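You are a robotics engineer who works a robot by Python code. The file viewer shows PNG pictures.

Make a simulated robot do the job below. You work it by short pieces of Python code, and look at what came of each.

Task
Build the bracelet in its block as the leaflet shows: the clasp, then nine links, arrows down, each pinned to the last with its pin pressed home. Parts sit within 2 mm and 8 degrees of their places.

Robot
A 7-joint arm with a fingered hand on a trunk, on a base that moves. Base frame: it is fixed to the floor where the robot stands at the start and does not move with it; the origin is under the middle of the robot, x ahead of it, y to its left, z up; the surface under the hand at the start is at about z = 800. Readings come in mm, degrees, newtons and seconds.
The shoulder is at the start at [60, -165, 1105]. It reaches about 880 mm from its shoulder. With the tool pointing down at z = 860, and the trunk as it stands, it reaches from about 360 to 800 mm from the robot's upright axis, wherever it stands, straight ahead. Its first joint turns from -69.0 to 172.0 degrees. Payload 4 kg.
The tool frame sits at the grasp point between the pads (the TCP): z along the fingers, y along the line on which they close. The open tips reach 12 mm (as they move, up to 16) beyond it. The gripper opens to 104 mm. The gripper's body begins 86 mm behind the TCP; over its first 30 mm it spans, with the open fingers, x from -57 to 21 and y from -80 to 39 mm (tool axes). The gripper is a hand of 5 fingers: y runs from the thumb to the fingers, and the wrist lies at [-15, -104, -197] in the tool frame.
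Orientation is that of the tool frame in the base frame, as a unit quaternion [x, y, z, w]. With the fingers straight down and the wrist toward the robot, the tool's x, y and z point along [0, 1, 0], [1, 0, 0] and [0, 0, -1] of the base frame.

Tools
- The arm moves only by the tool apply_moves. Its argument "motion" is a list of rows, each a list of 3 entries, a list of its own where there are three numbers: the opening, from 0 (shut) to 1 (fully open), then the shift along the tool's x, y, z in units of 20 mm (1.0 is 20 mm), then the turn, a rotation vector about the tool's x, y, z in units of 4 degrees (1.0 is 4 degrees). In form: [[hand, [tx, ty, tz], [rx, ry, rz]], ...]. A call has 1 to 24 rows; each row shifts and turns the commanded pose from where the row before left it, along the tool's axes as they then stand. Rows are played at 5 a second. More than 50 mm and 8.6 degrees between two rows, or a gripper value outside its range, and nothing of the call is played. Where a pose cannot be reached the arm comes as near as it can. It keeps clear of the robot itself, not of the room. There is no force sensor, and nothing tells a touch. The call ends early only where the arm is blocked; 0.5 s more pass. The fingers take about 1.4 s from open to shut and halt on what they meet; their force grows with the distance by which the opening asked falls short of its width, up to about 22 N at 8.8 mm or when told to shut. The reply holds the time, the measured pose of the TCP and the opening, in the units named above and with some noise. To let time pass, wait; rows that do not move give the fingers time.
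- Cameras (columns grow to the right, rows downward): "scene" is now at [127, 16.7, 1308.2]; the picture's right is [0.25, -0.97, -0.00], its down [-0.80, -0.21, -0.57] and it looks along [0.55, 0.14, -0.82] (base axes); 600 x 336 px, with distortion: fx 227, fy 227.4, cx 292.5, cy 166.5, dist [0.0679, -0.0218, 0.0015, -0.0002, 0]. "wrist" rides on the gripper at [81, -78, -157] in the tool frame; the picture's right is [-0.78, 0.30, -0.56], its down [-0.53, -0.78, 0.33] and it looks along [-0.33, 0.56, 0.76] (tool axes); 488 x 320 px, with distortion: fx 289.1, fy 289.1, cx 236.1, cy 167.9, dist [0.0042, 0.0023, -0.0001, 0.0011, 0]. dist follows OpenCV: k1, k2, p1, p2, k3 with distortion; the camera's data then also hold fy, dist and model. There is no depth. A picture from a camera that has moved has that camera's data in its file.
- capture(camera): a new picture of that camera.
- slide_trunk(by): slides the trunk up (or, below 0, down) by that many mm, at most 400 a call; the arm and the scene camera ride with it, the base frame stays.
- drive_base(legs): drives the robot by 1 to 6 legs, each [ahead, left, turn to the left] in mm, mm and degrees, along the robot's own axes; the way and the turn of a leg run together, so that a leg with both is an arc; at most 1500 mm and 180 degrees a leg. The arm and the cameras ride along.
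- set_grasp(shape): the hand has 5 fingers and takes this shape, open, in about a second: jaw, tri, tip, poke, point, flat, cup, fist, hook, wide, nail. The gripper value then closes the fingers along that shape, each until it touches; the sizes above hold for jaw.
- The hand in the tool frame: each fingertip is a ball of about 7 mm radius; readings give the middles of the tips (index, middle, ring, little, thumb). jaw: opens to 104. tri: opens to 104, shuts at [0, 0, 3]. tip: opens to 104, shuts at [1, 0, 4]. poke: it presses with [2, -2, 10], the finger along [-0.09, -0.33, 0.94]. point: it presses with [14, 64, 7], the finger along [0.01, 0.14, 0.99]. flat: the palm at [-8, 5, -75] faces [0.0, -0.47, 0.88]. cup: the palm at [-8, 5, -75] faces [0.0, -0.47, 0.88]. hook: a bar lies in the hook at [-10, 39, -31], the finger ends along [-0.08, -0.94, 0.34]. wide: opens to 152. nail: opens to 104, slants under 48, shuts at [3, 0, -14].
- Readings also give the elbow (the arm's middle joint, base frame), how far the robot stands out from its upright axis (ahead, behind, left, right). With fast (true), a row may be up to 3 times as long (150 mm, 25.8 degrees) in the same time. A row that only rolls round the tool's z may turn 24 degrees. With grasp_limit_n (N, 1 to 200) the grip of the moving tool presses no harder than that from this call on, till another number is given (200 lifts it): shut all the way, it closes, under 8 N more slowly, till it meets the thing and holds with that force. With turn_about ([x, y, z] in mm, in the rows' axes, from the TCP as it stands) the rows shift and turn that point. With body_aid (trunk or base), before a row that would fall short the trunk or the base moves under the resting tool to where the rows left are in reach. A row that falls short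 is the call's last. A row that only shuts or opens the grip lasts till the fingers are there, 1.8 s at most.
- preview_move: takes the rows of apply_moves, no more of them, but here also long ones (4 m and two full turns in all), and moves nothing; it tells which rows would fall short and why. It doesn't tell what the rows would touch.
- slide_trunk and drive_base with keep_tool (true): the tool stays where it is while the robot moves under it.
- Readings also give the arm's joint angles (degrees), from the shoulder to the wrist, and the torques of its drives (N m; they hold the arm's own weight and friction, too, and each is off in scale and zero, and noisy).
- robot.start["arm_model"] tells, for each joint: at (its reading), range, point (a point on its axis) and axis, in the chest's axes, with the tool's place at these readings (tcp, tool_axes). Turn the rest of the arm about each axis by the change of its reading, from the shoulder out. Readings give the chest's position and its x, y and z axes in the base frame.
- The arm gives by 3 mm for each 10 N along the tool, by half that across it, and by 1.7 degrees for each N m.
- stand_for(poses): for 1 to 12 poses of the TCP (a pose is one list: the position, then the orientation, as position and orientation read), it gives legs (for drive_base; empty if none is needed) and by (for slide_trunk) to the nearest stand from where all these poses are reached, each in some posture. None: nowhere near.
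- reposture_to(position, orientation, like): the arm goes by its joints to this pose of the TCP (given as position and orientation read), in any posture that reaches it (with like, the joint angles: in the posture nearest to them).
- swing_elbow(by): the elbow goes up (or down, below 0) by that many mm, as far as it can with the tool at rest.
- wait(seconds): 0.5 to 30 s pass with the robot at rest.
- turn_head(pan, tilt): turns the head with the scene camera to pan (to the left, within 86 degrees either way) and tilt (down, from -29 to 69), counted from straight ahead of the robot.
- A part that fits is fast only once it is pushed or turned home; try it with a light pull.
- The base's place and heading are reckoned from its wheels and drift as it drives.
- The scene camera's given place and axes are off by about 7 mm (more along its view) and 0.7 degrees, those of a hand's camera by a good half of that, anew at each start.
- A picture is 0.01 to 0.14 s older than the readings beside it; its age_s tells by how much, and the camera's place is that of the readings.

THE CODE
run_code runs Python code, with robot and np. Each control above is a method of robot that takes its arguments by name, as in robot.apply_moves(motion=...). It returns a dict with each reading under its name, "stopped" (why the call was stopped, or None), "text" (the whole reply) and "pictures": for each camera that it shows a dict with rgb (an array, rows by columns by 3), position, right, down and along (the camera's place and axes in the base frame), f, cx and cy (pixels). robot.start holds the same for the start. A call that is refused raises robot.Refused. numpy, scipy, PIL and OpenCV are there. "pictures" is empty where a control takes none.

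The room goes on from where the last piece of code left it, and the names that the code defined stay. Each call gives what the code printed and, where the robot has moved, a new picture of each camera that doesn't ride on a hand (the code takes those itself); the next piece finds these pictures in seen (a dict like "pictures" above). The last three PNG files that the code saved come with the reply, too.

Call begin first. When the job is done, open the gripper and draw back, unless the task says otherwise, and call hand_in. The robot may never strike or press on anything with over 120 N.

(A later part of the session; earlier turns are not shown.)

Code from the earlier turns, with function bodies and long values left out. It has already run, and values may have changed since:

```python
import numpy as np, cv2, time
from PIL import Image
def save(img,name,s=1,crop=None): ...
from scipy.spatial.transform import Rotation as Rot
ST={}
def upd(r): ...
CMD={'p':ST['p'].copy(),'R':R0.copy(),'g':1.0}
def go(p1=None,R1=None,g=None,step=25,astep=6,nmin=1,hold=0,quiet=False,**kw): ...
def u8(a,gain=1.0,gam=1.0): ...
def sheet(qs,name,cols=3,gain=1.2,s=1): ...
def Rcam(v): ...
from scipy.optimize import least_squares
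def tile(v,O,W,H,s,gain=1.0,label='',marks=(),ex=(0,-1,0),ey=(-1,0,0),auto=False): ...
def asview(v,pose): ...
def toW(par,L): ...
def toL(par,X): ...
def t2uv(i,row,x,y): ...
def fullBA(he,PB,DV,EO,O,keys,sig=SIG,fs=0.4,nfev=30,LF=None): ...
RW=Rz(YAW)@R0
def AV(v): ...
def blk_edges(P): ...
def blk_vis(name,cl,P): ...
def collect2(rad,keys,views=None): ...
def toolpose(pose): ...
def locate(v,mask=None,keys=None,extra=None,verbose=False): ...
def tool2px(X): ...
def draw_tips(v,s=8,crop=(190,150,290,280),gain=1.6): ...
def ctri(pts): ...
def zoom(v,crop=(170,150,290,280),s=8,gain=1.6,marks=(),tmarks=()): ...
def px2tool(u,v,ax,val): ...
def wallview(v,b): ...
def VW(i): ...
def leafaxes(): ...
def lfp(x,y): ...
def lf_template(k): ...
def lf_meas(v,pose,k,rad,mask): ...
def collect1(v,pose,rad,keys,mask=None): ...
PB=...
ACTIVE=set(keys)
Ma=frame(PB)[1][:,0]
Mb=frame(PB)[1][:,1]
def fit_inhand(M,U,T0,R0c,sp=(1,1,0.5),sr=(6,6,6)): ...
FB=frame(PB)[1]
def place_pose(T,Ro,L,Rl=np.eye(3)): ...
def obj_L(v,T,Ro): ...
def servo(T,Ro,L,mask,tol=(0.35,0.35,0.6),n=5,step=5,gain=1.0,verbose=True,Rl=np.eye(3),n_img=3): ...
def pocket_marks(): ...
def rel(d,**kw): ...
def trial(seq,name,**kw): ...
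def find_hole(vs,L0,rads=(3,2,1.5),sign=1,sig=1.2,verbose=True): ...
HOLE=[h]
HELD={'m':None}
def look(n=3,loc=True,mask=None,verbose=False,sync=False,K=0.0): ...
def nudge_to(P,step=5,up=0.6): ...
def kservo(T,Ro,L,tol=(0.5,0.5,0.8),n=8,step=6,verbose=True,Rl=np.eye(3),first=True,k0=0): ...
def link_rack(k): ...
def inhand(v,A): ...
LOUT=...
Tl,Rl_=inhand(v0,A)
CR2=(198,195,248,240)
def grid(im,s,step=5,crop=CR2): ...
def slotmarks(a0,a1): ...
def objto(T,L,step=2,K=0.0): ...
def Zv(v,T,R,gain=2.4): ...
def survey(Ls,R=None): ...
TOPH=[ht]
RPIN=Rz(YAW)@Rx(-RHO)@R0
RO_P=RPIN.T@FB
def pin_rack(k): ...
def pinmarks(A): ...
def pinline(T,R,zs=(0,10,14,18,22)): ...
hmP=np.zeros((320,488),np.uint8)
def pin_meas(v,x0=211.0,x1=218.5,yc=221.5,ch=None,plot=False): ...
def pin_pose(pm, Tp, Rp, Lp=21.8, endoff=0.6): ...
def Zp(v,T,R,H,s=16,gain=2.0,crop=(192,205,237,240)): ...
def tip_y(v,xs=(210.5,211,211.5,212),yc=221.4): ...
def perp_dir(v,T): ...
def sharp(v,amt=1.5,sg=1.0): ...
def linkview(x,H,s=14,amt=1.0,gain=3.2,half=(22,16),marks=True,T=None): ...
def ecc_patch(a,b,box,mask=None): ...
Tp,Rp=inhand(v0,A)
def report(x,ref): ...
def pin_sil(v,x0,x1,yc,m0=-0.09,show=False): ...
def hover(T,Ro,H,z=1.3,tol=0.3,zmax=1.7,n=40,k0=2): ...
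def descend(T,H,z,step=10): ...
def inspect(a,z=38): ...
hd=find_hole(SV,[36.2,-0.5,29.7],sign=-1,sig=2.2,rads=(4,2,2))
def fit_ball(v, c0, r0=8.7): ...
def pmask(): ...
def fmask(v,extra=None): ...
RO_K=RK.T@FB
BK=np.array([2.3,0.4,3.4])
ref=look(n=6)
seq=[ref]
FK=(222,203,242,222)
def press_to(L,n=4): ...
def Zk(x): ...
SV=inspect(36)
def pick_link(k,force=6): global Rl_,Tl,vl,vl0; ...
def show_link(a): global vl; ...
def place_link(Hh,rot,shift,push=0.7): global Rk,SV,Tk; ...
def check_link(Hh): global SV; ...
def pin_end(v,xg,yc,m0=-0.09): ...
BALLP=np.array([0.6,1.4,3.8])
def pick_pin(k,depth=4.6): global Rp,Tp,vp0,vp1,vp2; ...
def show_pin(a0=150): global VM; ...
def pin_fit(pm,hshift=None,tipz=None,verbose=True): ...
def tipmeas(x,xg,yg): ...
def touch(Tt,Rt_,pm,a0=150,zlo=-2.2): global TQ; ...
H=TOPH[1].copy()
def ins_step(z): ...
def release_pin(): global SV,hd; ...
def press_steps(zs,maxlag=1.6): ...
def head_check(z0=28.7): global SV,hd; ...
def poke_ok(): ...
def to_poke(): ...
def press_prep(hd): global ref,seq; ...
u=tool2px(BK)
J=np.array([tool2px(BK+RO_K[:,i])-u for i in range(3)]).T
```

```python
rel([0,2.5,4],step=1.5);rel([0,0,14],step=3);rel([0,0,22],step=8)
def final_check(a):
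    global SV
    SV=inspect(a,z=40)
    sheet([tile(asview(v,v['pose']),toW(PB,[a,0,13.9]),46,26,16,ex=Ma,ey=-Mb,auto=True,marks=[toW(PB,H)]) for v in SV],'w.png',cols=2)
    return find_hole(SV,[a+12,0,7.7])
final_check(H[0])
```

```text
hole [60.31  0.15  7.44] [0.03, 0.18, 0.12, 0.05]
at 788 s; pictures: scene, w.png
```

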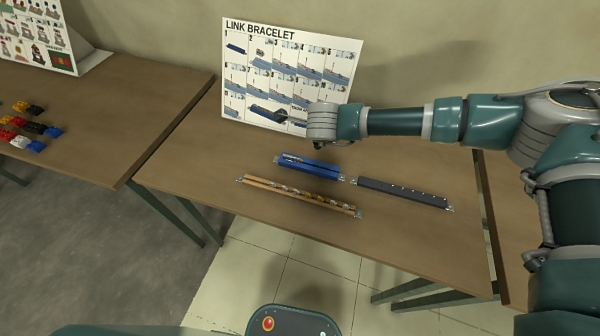

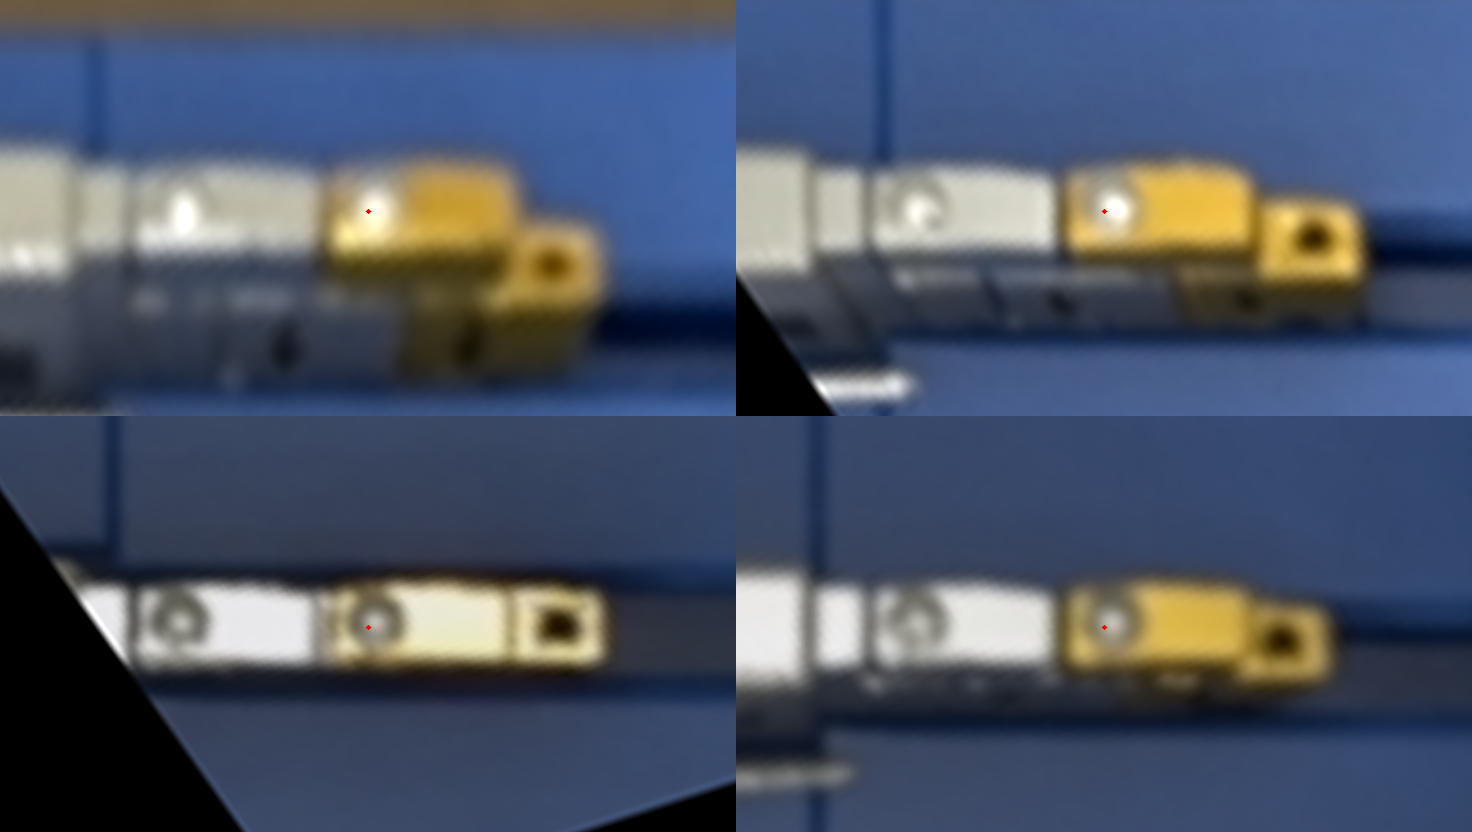

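```python
def press_steps(zs,maxlag=1.6,boff=-1.3):
    for z in zs:
        f=np.clip((z-29)/(35-29),0,1);ab=H[:2]+f*(hd[:2]-H[:2])+np.array([0,boff*np.clip((33-z)/6,0.3,1)])
        x=press_to([round(ab[0],2),round(ab[1],2),z]);l=obj_L(x,BK,RO_K)[0];e=l-[ab[0],ab[1],z]
        CMD['p']=CMD['p']+FB@np.array([0.3*e[0],0.3*e[1],0])
        if e[2]>maxlag: print('lag',e[2].round(2));return False
    return True
H=np.array([48.3,0.1,13.9]);hd=H.copy()
press_prep(H+[0,-0.5,1.5])
press_steps([21.5,20,18.5,17.2,16.0],maxlag=4.2)
sheet([Zk(x) for x in seq[-6:]],'w.png',cols=3)
```

```text
servo [[0.65, -2.1, -0.04], [-0.11, 0.41, 0.36]] rot [ 0.1 -0.2 -0. ] sd [0.05 0.07 0.11]
 servo [[-0.02, 0.17, -0.59]] rot [ 0.2 -0.1 -0. ] sd [0.05 0.08 0.11]
[  83.   14. -117.  108. -161.   88.  -56.] [2.1 0.2 2. ]
[48.3 -1.2 21.5] [48.57 -0.62 21.56] finger [-0.42  0.77] [1.4 1.1 3.4] [18.76, -0.25, 7.13, 0.83]
[48.3 -1.2 20. ] [48.56 -0.92 20.72] finger [-0.69  1.87] [ 1.8 -0.1  2.5] [18.24, 0.08, 6.79, 1.09]
[48.3 -1.2 18.5] [48.14 -1.12 19.89] finger [ 0.23 -0.44] [1.7 0.4 3.1] [16.98, 0.52, 5.94, 0.73]
[48.3 -1.2 17.2] [48.22 -1.56 17.44] finger [-0.01  0.62] [ 1.9 -0.9  2.6] [16.96, 0.01, 5.95, 1.23]
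[48.3 -1.2 16. ] [47.74 -1.42 17.62] finger [ 0.22 -0.28] [2.1 0.6 2.3] [16.57, 0.36, 5.69, 0.52]
at 802 s; pictures: scene, w.png
```

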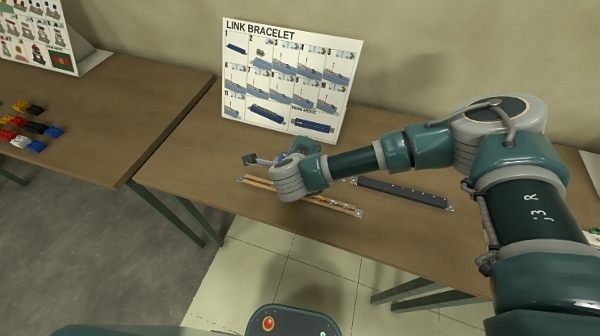

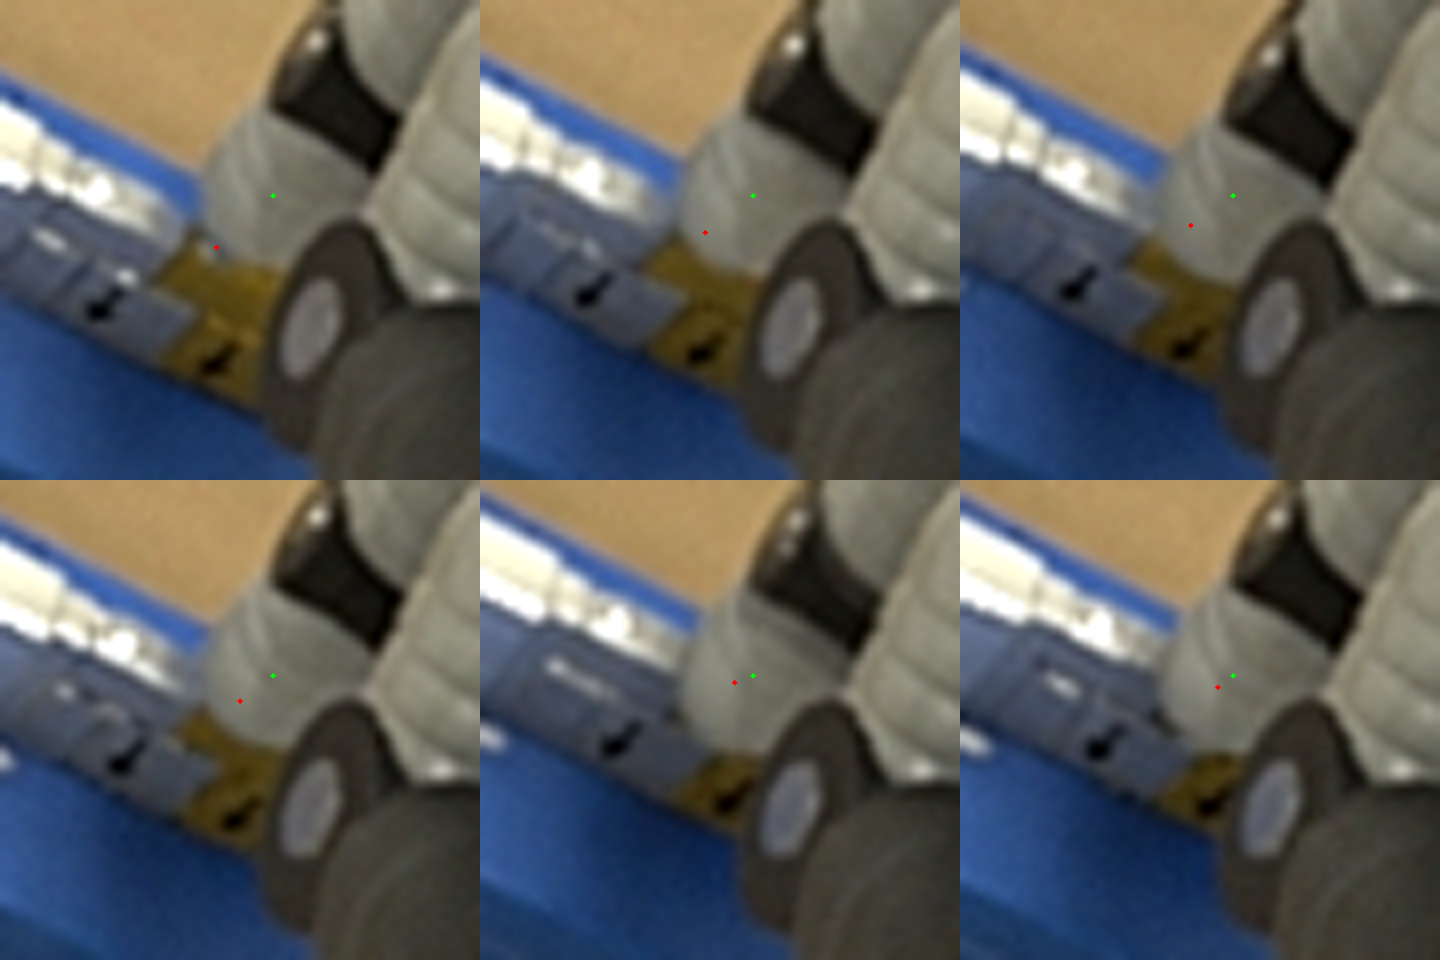

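```python
rel([0,0,5],step=2);rel([0,0,12],step=4);rel([0,0,22],step=8)
SV_old=SV
hg=final_check(H[0])
```

```text
hole [59.96 -0.    7.55] [0.06, 0.21, 0.23, 0.1]
at 813 s; pictures: scene, w.png
```

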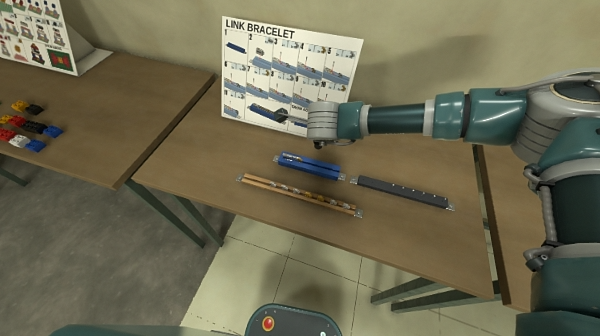

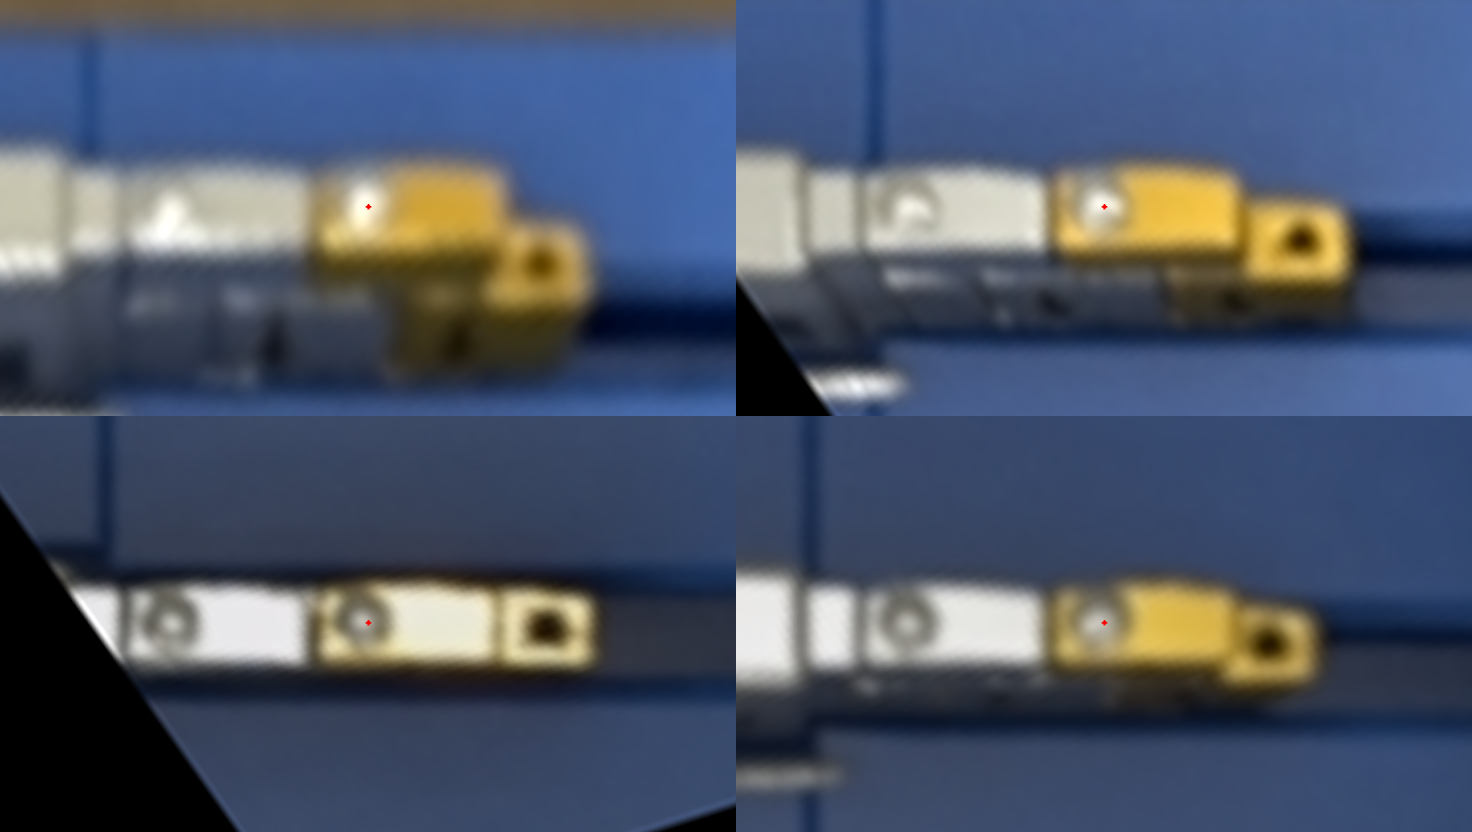

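```python
HOLE[-1]=hg;print(len(HOLE),len(TOPH),HOLE)
def to_tip(g=0.16):
    l=toL(PB,CMD['p']);go(toW(PB,[l[0],min(l[1],10),max(l[2],75)]),quiet=True)
    upd(robot.set_grasp(shape='tip'));CMD['g']=1.0;go(g=1.0,hold=2,quiet=True);r=go(g=g,hold=3,quiet=True);print(r['fingertips'])
to_tip()
pick_link(2)
show_link(HOLE[-1][0]+20)
```

```text
3 2 [array([36.17830147, -0.12143135,  7.74594731]), array([48.04881906, -0.25499991,  7.64853398]), array([59.95792907, -0.00117283,  7.54944116])]
[[1.1, 15.7, 3.8], [-9.3, -3.7, -47.3], [-24.4, -6.7, -55.1], [-35.8, -8.5, -61.4], [-0.1, -16.4, 3.1]]
 servo [[-0.54, -1.51, -0.06], [-0.19, -0.54, -0.11]] rot [ 0.2 -0.2 -0.1] sd [0.06 0.07 0.17]
 servo [[-0.3, 0.2, 1.54], [0.17, -0.0, 0.03]] rot [ 0.1 -0.2 -0.1] sd [0.06 0.08 0.17]
[ 1.4  7.   4.2  0.  -8.2  3.6] 1.5
at 833 s; pictures: scene, w.png
```

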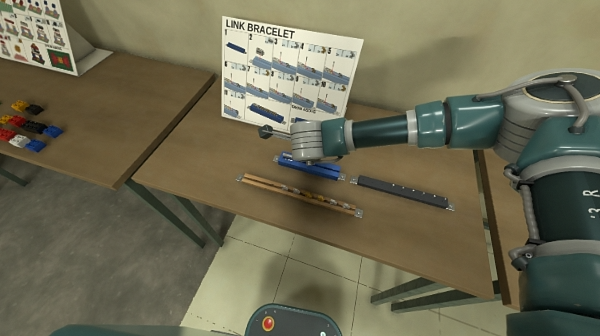

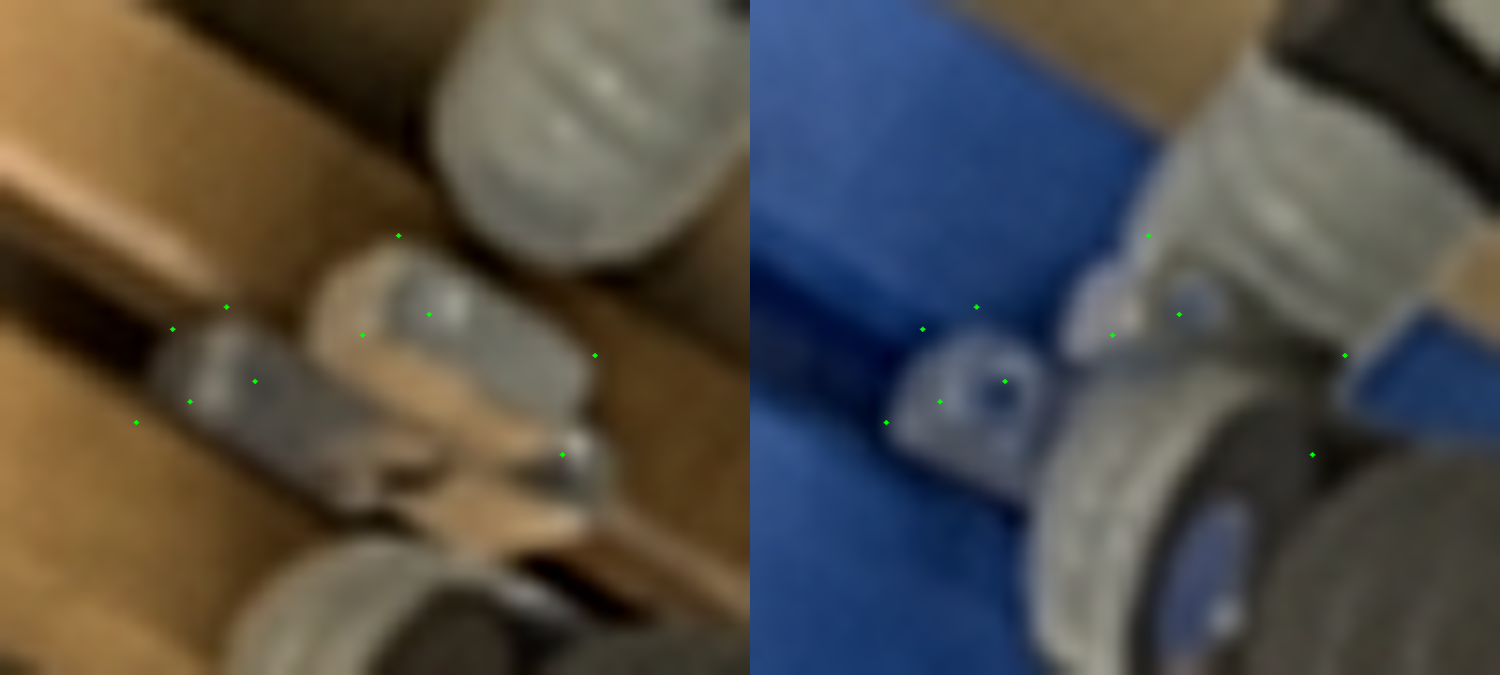

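```python
print(LOUT,CR2)
def link_fit(ut,ul,show=True):
    U=np.array([[ (u[0]-750)/15-0.5+CR2[0],u[1]/15-0.5+CR2[1]] for u in (ut,ul)])
    M=np.array([[0,0,0],LOW]);c=np.array([6,0,-3.3])
    def geo(x):
        R=Rot.from_rotvec(np.radians(x[3:])).as_matrix();return c+x[:3]-R@c,R
    def res(x):
        sh,R=geo(x);u=tool2px(Tl+(sh+M@R.T)@Rl_.T)
        return np.r_[(u-U).ravel()/0.3,x[:3]/[0.5,0.8,0.4],(x[3:]-[-4,0,4.5])/[3,1.5,1.5]]
    s=least_squares(res,np.zeros(6));sh,R=geo(s.x);print('shift',sh.round(2),'rot',s.x[3:].round(1),'chi',s.fun.round(1))
    if show: Image.fromarray(zoom(sharp(vl,1),crop=CR2,s=15,gain=2.2,tmarks=Tl+(sh+LOUT@R.T)@Rl_.T)).save('w.png')
    return s.x[3:],sh
for m in LOUT: print(m,((tool2px(Tl+Rl_@m)-CR2[:2]+.5)*15+[750,0]).round(0))
```

```text
[[ -2.8  -2.6   0. ]
 [  8.8  -2.6   0. ]
 [  8.8   2.6   0. ]
 [ -2.8   2.6   0. ]
 [ -2.8  -2.6 -21. ]
 [ -2.8   2.6 -21. ]
 [ -2.8  -2.6 -15.7]
 [ -2.8   2.6 -15.7]
 [  0.    0.    0. ]
 [  0.    0.  -15.7]] (198, 195, 248, 240)
[-2.8 -2.6  0. ] [1112.  335.]
[ 8.8 -2.6  0. ] [1312.  454.]
[8.8 2.6 0. ] [1345.  355.]
[-2.8  2.6  0. ] [1148.  235.]
[ -2.8  -2.6 -21. ] [886. 422.]
[ -2.8   2.6 -21. ] [922. 329.]
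[ -2.8  -2.6 -15.7] [940. 401.]
[ -2.8   2.6 -15.7] [976. 307.]
[0. 0. 0.] [1179.  314.]
[  0.    0.  -15.7] [1005.  381.]
at 833 s; pictures: none, as the robot has not moved
```

```python
LOW=np.array([0,0,-15.7])
rot,shift=link_fit((1195,303),(997,395))
```

```text
shift [0.25 0.6  0.34] rot [-5.7  1.7  4.2] chi [-0.8  0.1  0.6  0.1  0.3  0.9  0.4 -0.6  1.2 -0.2]
at 833 s; pictures: w.png
```

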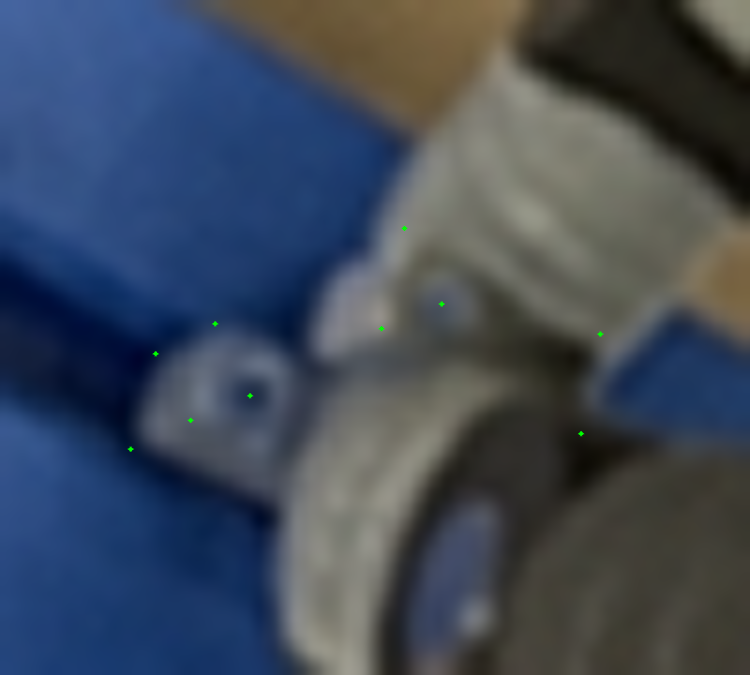

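```python
ok=place_link(HOLE[-1],[-5.5,0.8,4.3],[0.15,0.55,0.2])
if ok: ht,hg=check_link(HOLE[-1])
```

```text
servo [[0.46, -0.01, 0.29]] rot [ 0.  -0.1  0.1] sd [0.04 0.05 0.11]
[69.61  0.64 18.03] [67.64 -0.37 13.78] [63.78 -1.24 13.66] [61.77 -1.15 13.87] [59.04 -0.53 13.58] hole [59.57  0.05 14.02] [0.09, 0.05, 0.26, 0.07]
hole [71.55  0.19  7.57] [0.09, 0.09, 0.35, 0.12]
offset to previous tongue [-0.38  0.05  6.47]
at 852 s; pictures: scene, w2.png, w.png
```

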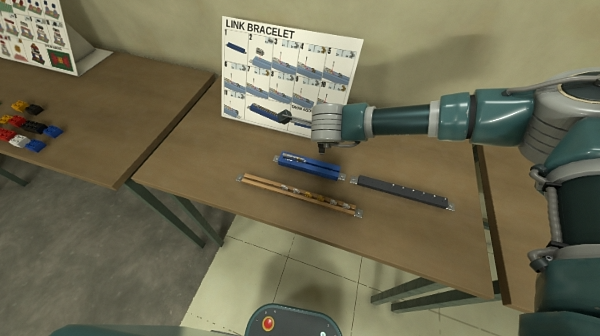

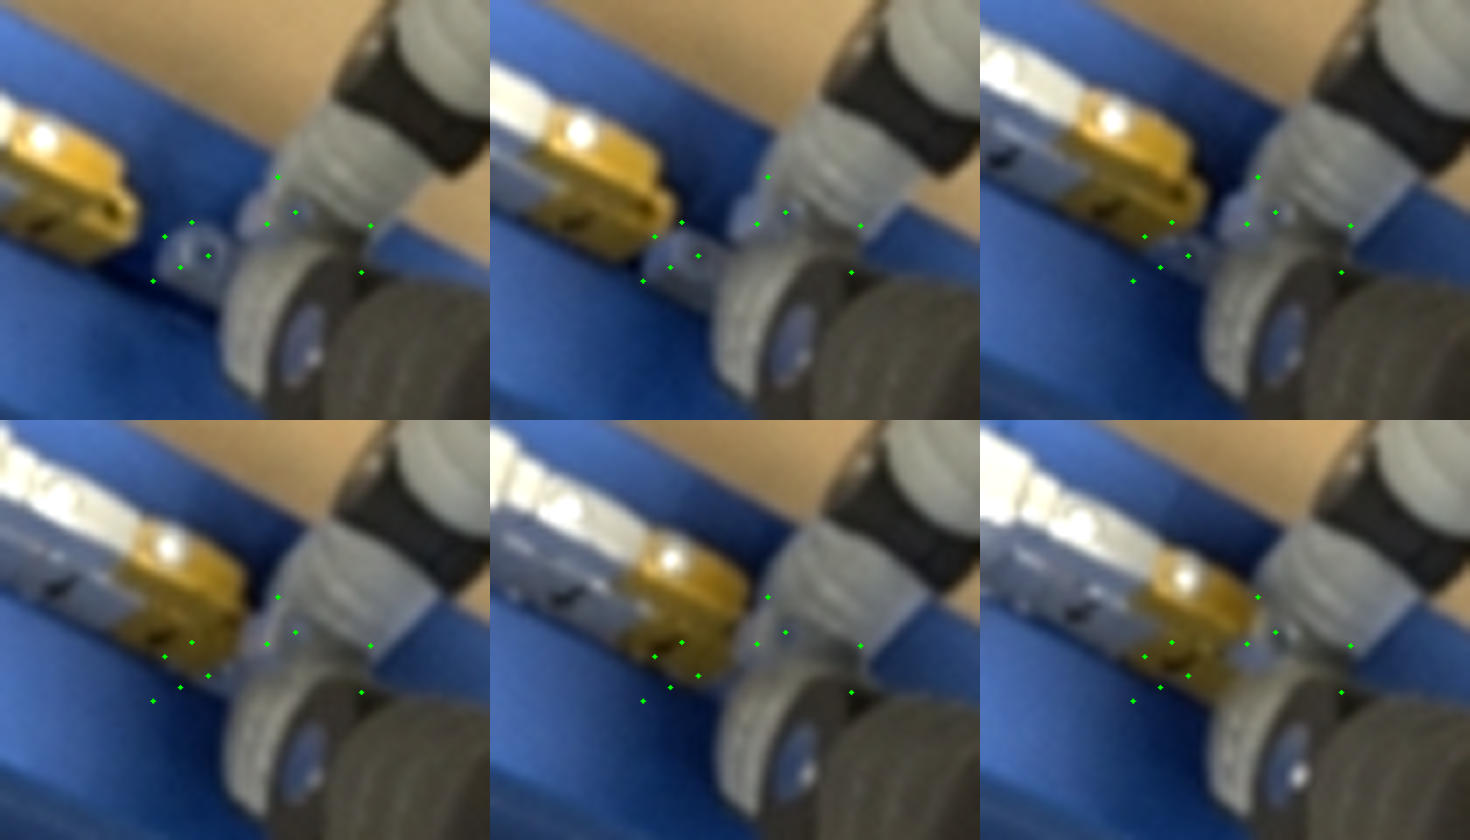

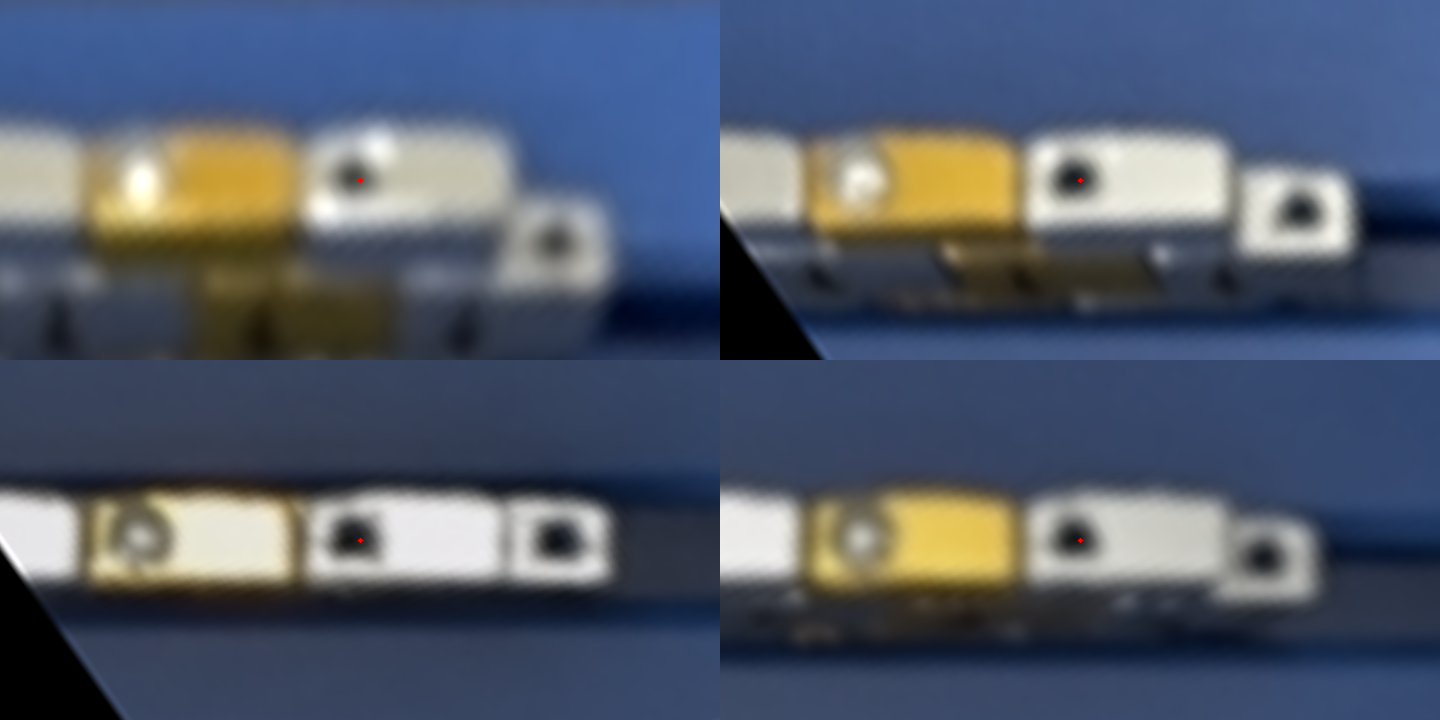

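```python
TOPH.append(ht);HOLE.append(hg)
pick_pin(3)
pm=show_pin(a0=150)
pm=np.mean([tipmeas(x,*pm) for x in VM],0);print(pm)
```

```text
servo [[1.07, -2.61, -0.74], [-1.57, -0.16, -0.25], [0.63, -0.85, 0.11]] rot [ 0.  -0.   0.2] sd [0.61 0.14 0.27]
 servo [[0.31, 0.26, 0.6], [0.74, 1.11, -0.15], [0.66, 1.04, -0.08], [-1.22, 0.44, -0.36], [0.36, 0.62, -0.13], [0.19, 0.58, -0.03], [-0.62, -0.03, 0.41], [-0.34, -0.18, -0.37], [-0.39, -0.21, -0.29], [-0.34, -0.2, -0.32], [-0.45, 0.67, -0.08], [-0.39, 0.6, -0.09], [-0.41, -0.19, -0.4], [0.58, -0.18, 0.12], [-0.77, -0.18, 0.07], [0.3, -0.17, 1.48], [-0.54, -0.68, 0.76], [-0.59, 0.13, -0.03], [-0.41, -0.05, 0.36], [-0.2, -0.19, -0.37]] rot [-0.  -0.   0.2] sd [0.18 0.11 0.18]
nominal tip [212.59 218.34] head [236.72 218.98] [ 1.8  2.5  4.   0.4 -4.9  2.8]
tip x, y 3px in [[215.59 218.56]
 [215.59 218.1 ]]
[218.58667136 219.09476195]
at 891 s; pictures: scene, w.png
```

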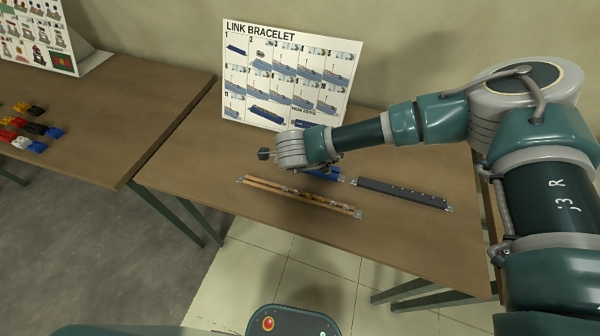

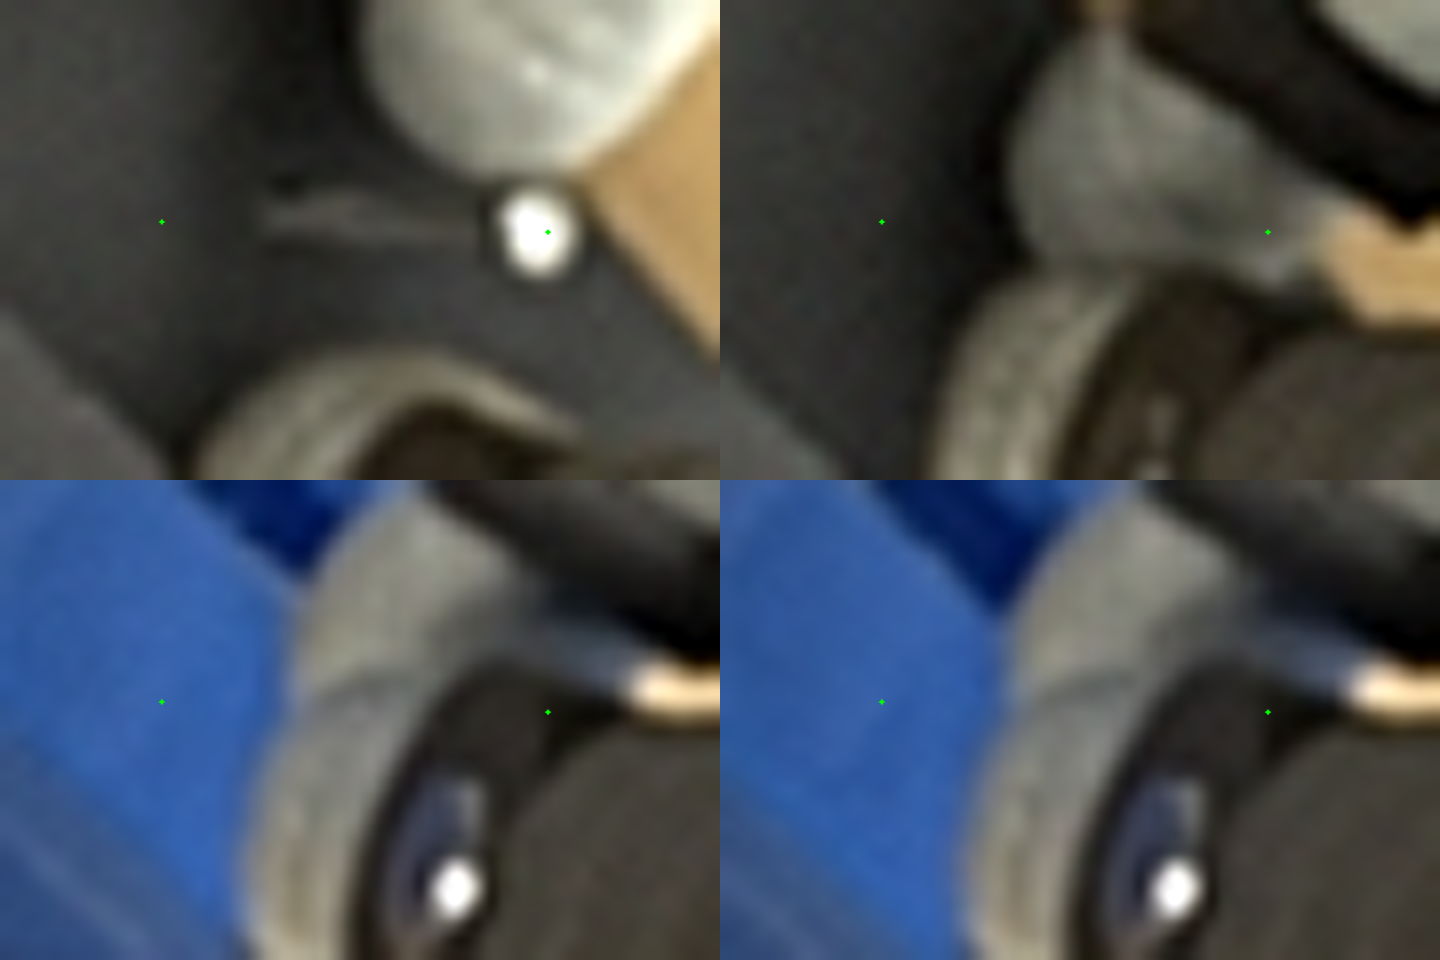

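```python
HELD['m']=None
print(vp0['tips'][[0,4]],vp1['tips'][[0,4]],vp2['tips'][[0,4]])
sheet([zoom(sharp(x,1),crop=(170,185,270,255),s=7,gain=2.8,tmarks=pinline(Tp,Rp,(0,21.2))) for x in [vp0,vp1,vp2]],'w2.png',cols=2)
rel([0,0,35],step=10)
go(toW(PB,[400,0,80]),RW,g=0.16,quiet=True);x=look(n=6)
save(u8(x['rgb'],1.8),'w.png',s=3)
```

```text
[[  0.8  11.7   3.7]
 [  0.3 -12.8   2.9]] [[ 2.4  3.8  4.9]
 [ 0.2 -9.3  2.7]] [[ 2.4  3.8  4.9]
 [ 0.4 -4.9  2.8]]
at 896 s; pictures: scene, w2.png, w.png
```

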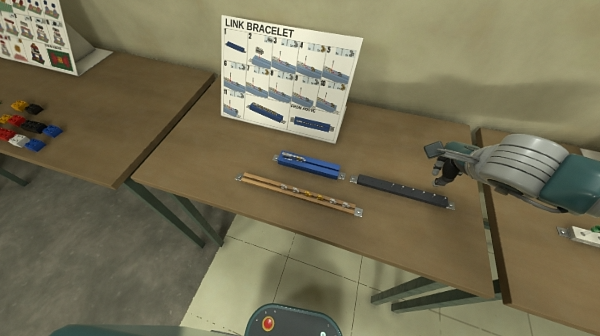

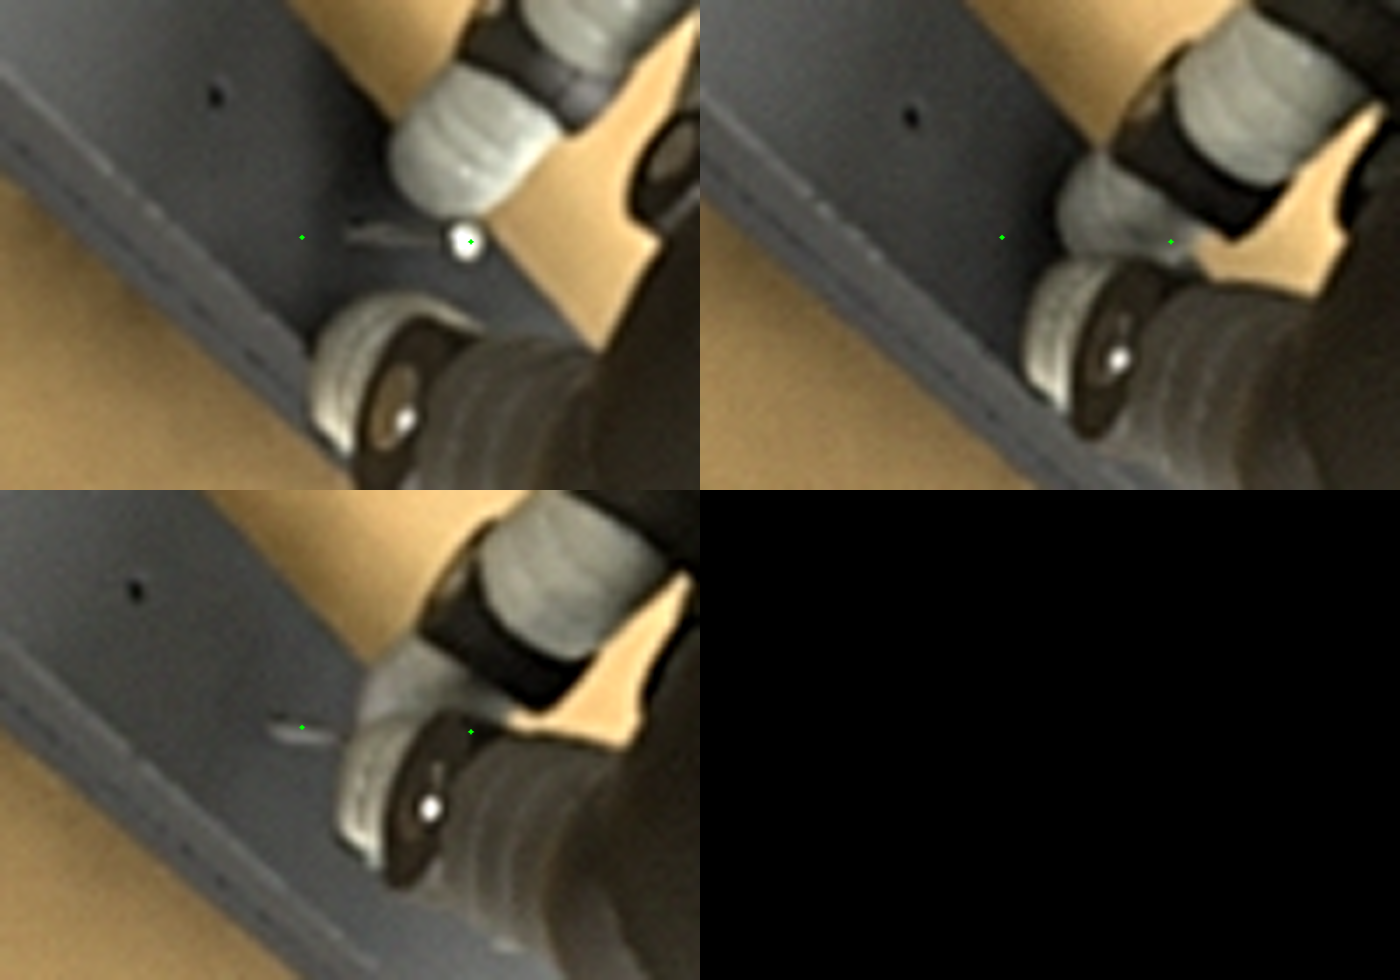

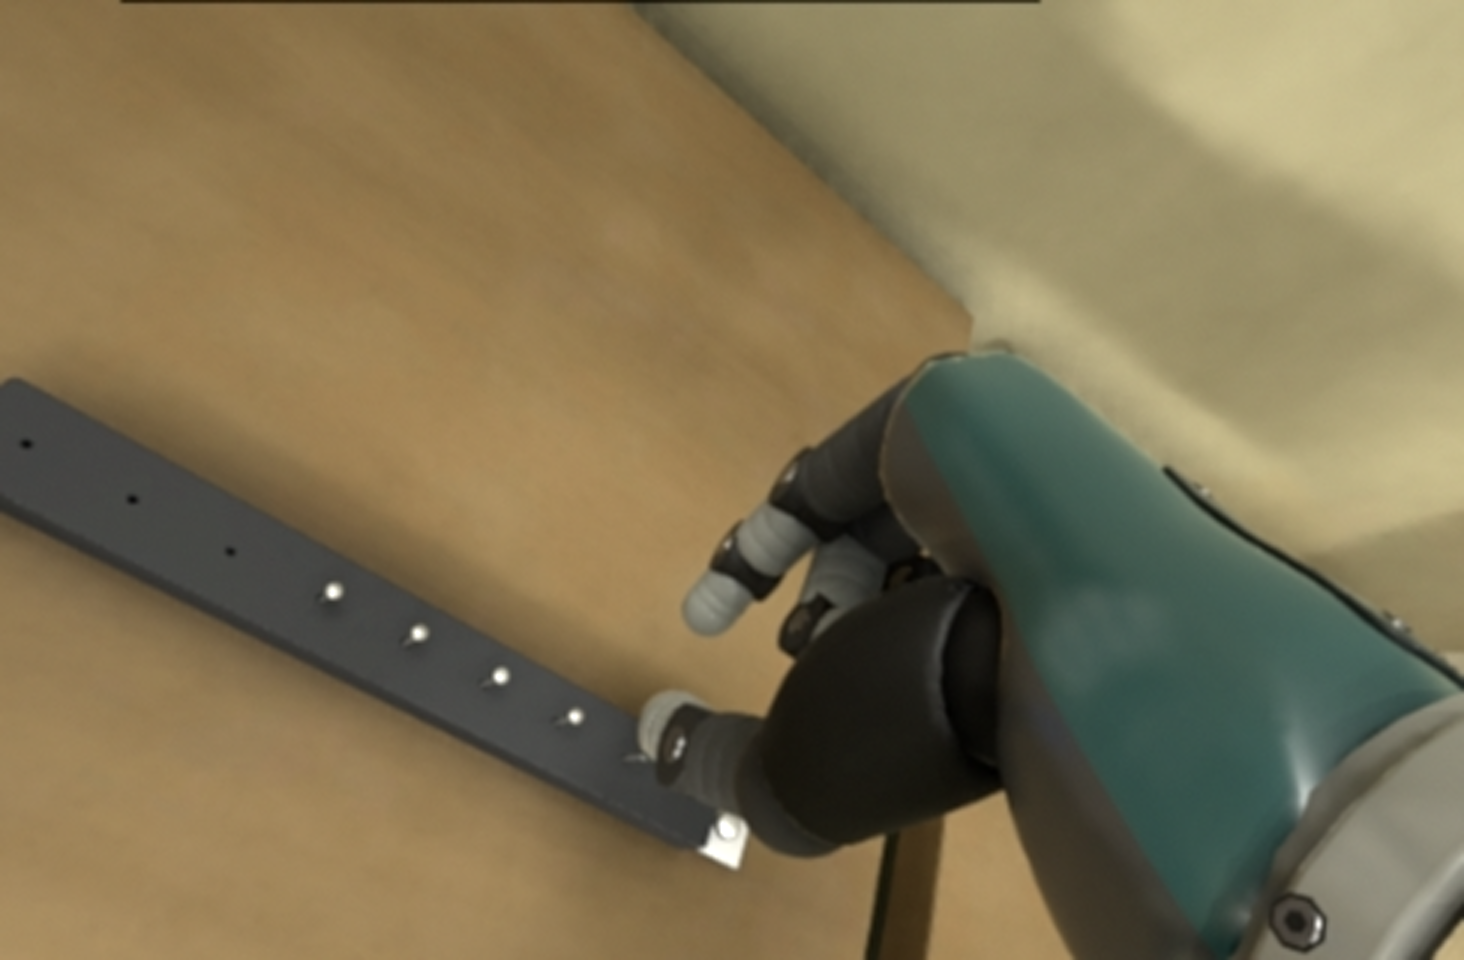

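```python
A=pin_rack(3)
for x in (vp0,vp1,vp2): print((obj_L(x,BALLP,RO_P)[0]-A).round(2),obj_L(x,BALLP,RO_P)[1].round(2),x['sd'].round(2),'tcp',toL(PB,x['tcp']).round(2),x['tq'])
print(ACTIVE)
```

```text
[-0.26 -0.22 -4.91] [-0.04 -0.03  0.2 ] [0.18 0.11 0.18] tcp [323.69  -1.98   5.71] [17.26, -0.3, 6.19, 0.75, -0.55, 0.41, 0.27]
[-0.94  1.4  -4.46] [0.15 0.11 0.31] [0.46 0.12 0.19] tcp [322.68  -1.33   6.61] [15.71, 0.68, 4.66, 1.26, 0.19, 0.68, 0.16]
[-0.94 -0.55  5.86] [ 0.15 -0.23 -0.13] [0.19 0.13 0.23] tcp [325.18  -2.46  15.91] [15.82, -0.26, 4.97, 0.37, -0.22, 0.56, 0.23]
{('lf', 8), ('lf', 14), ('lf', 11), ('lf', 17), ('top', 3), ('top', 6), ('tng', 4), ('tng', 7), ('pin', 6), ('lf', 1), ('lf', 7), ('lf', 4), ('lf', 10), ('lf', 13), ('lf', 16), ('lf', 22), ('top', 8), ('top', 5), ('pin', 5), ('tng', 3), ('pin', 8), ('tng', 6), ('lf', 0), ('lf', 3), ('lf', 6), ('lf', 12), ('lf', 9), ('lf', 15), ('lf', 18), ('top', 4), ('top', 7), ('pin', 7), ('tng', 5), ('pin', 4), ('tng', 8), ('lf', 2), ('lf', 5)}
at 896 s; pictures: none, as the robot has not moved
```

```python
def pick_pin(k,depth=4.6):
    global Tp,Rp,vp0,vp1,vp2
    A=pin_rack(k);ACTIVE.discard(('pin',k));HELD['m']=None
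    if toL(PB,CMD['p'])[2]<45: rel([0,0,45-toL(PB,CMD['p'])[2]],step=10)
    go(toW(PB,A+[0,0,42]),RPIN,g=0.10,quiet=True)
    v=kservo(BALLP,RO_P,A+[0,0,12],tol=(0.8,0.8,1.5),n=3,step=10)
    for att in range(4):
        v=kservo(BALLP,RO_P,A+[0,0,-depth],tol=(0.4,0.45,0.6),k0=1,n=25,first=False)
        vp0=look(n=6);Tp,Rp=inhand(vp0,A)
        go(g=0.0,hold=2,grasp_limit_n=2,quiet=True);HELD['m']=hmP;vp1=look(n=4)
        d=vp1['L']-vp0['L'];print(' closed: hand moved',d.round(2),vp1['tips'][[0,4]].ravel())
        if abs(d[1])<1.0 and abs(d[0])<1.0: break
        go(g=0.10,hold=2,quiet=True);HELD['m']=None
    else: return False
    rel([0,0,10],step=1.5)
    vp2=look(n=4);t=vp2['tips'];print(' lifted',(vp2['L']-vp0['L']).round(2),t[[0,4]].ravel())
    sheet([zoom(sharp(x,1),crop=(170,185,270,255),s=6,gain=2.8,tmarks=pinline(Tp,Rp,(0,21.2))) for x in [vp0,vp1,vp2]],'w2.png',cols=3)
    if t[0,1]-t[4,1]<9.3: print('EMPTY?');return False
    rel([0,0,22],step=8);return True
if pick_pin(3):
    pm=show_pin(a0=150)
    pm=np.mean([tipmeas(x,*pm) for x in VM],0);print(pm)
```

```text
servo [[1.82, -0.61, 1.38], [0.71, 0.94, 0.11], [-0.64, -0.54, -0.67]] rot [ 0.3 -0.1 -0.1] sd [0.18 0.14 0.25]
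 servo [[-0.69, -0.48, 0.57], [-1.11, 0.14, -0.65], [-0.93, 0.24, -0.75], [0.59, 0.94, -0.28], [0.55, 0.93, -0.27], [-0.25, -0.15, -0.4]] rot [ 0.4 -0.1 -0. ] sd [0.47 0.13 0.2 ]
 closed: hand moved [-0.36  0.35  0.51] [ 2.2  7.2  4.7  0.4 -7.4  2.7]
 lifted [-0.93  0.79 10.95] [ 2.2  4.9  3.3  0.3 -4.9  2.4]
nominal tip [212.62 218.6 ] head [236.85 219.08] [ 2.2  4.9  3.3  0.3 -4.9  2.4]
tip x, y 3px in [[215.62 217.22]
 [215.62 218.54]]
[218.61720336 217.52552333]
at 919 s; pictures: scene, w2.png, w.png
```

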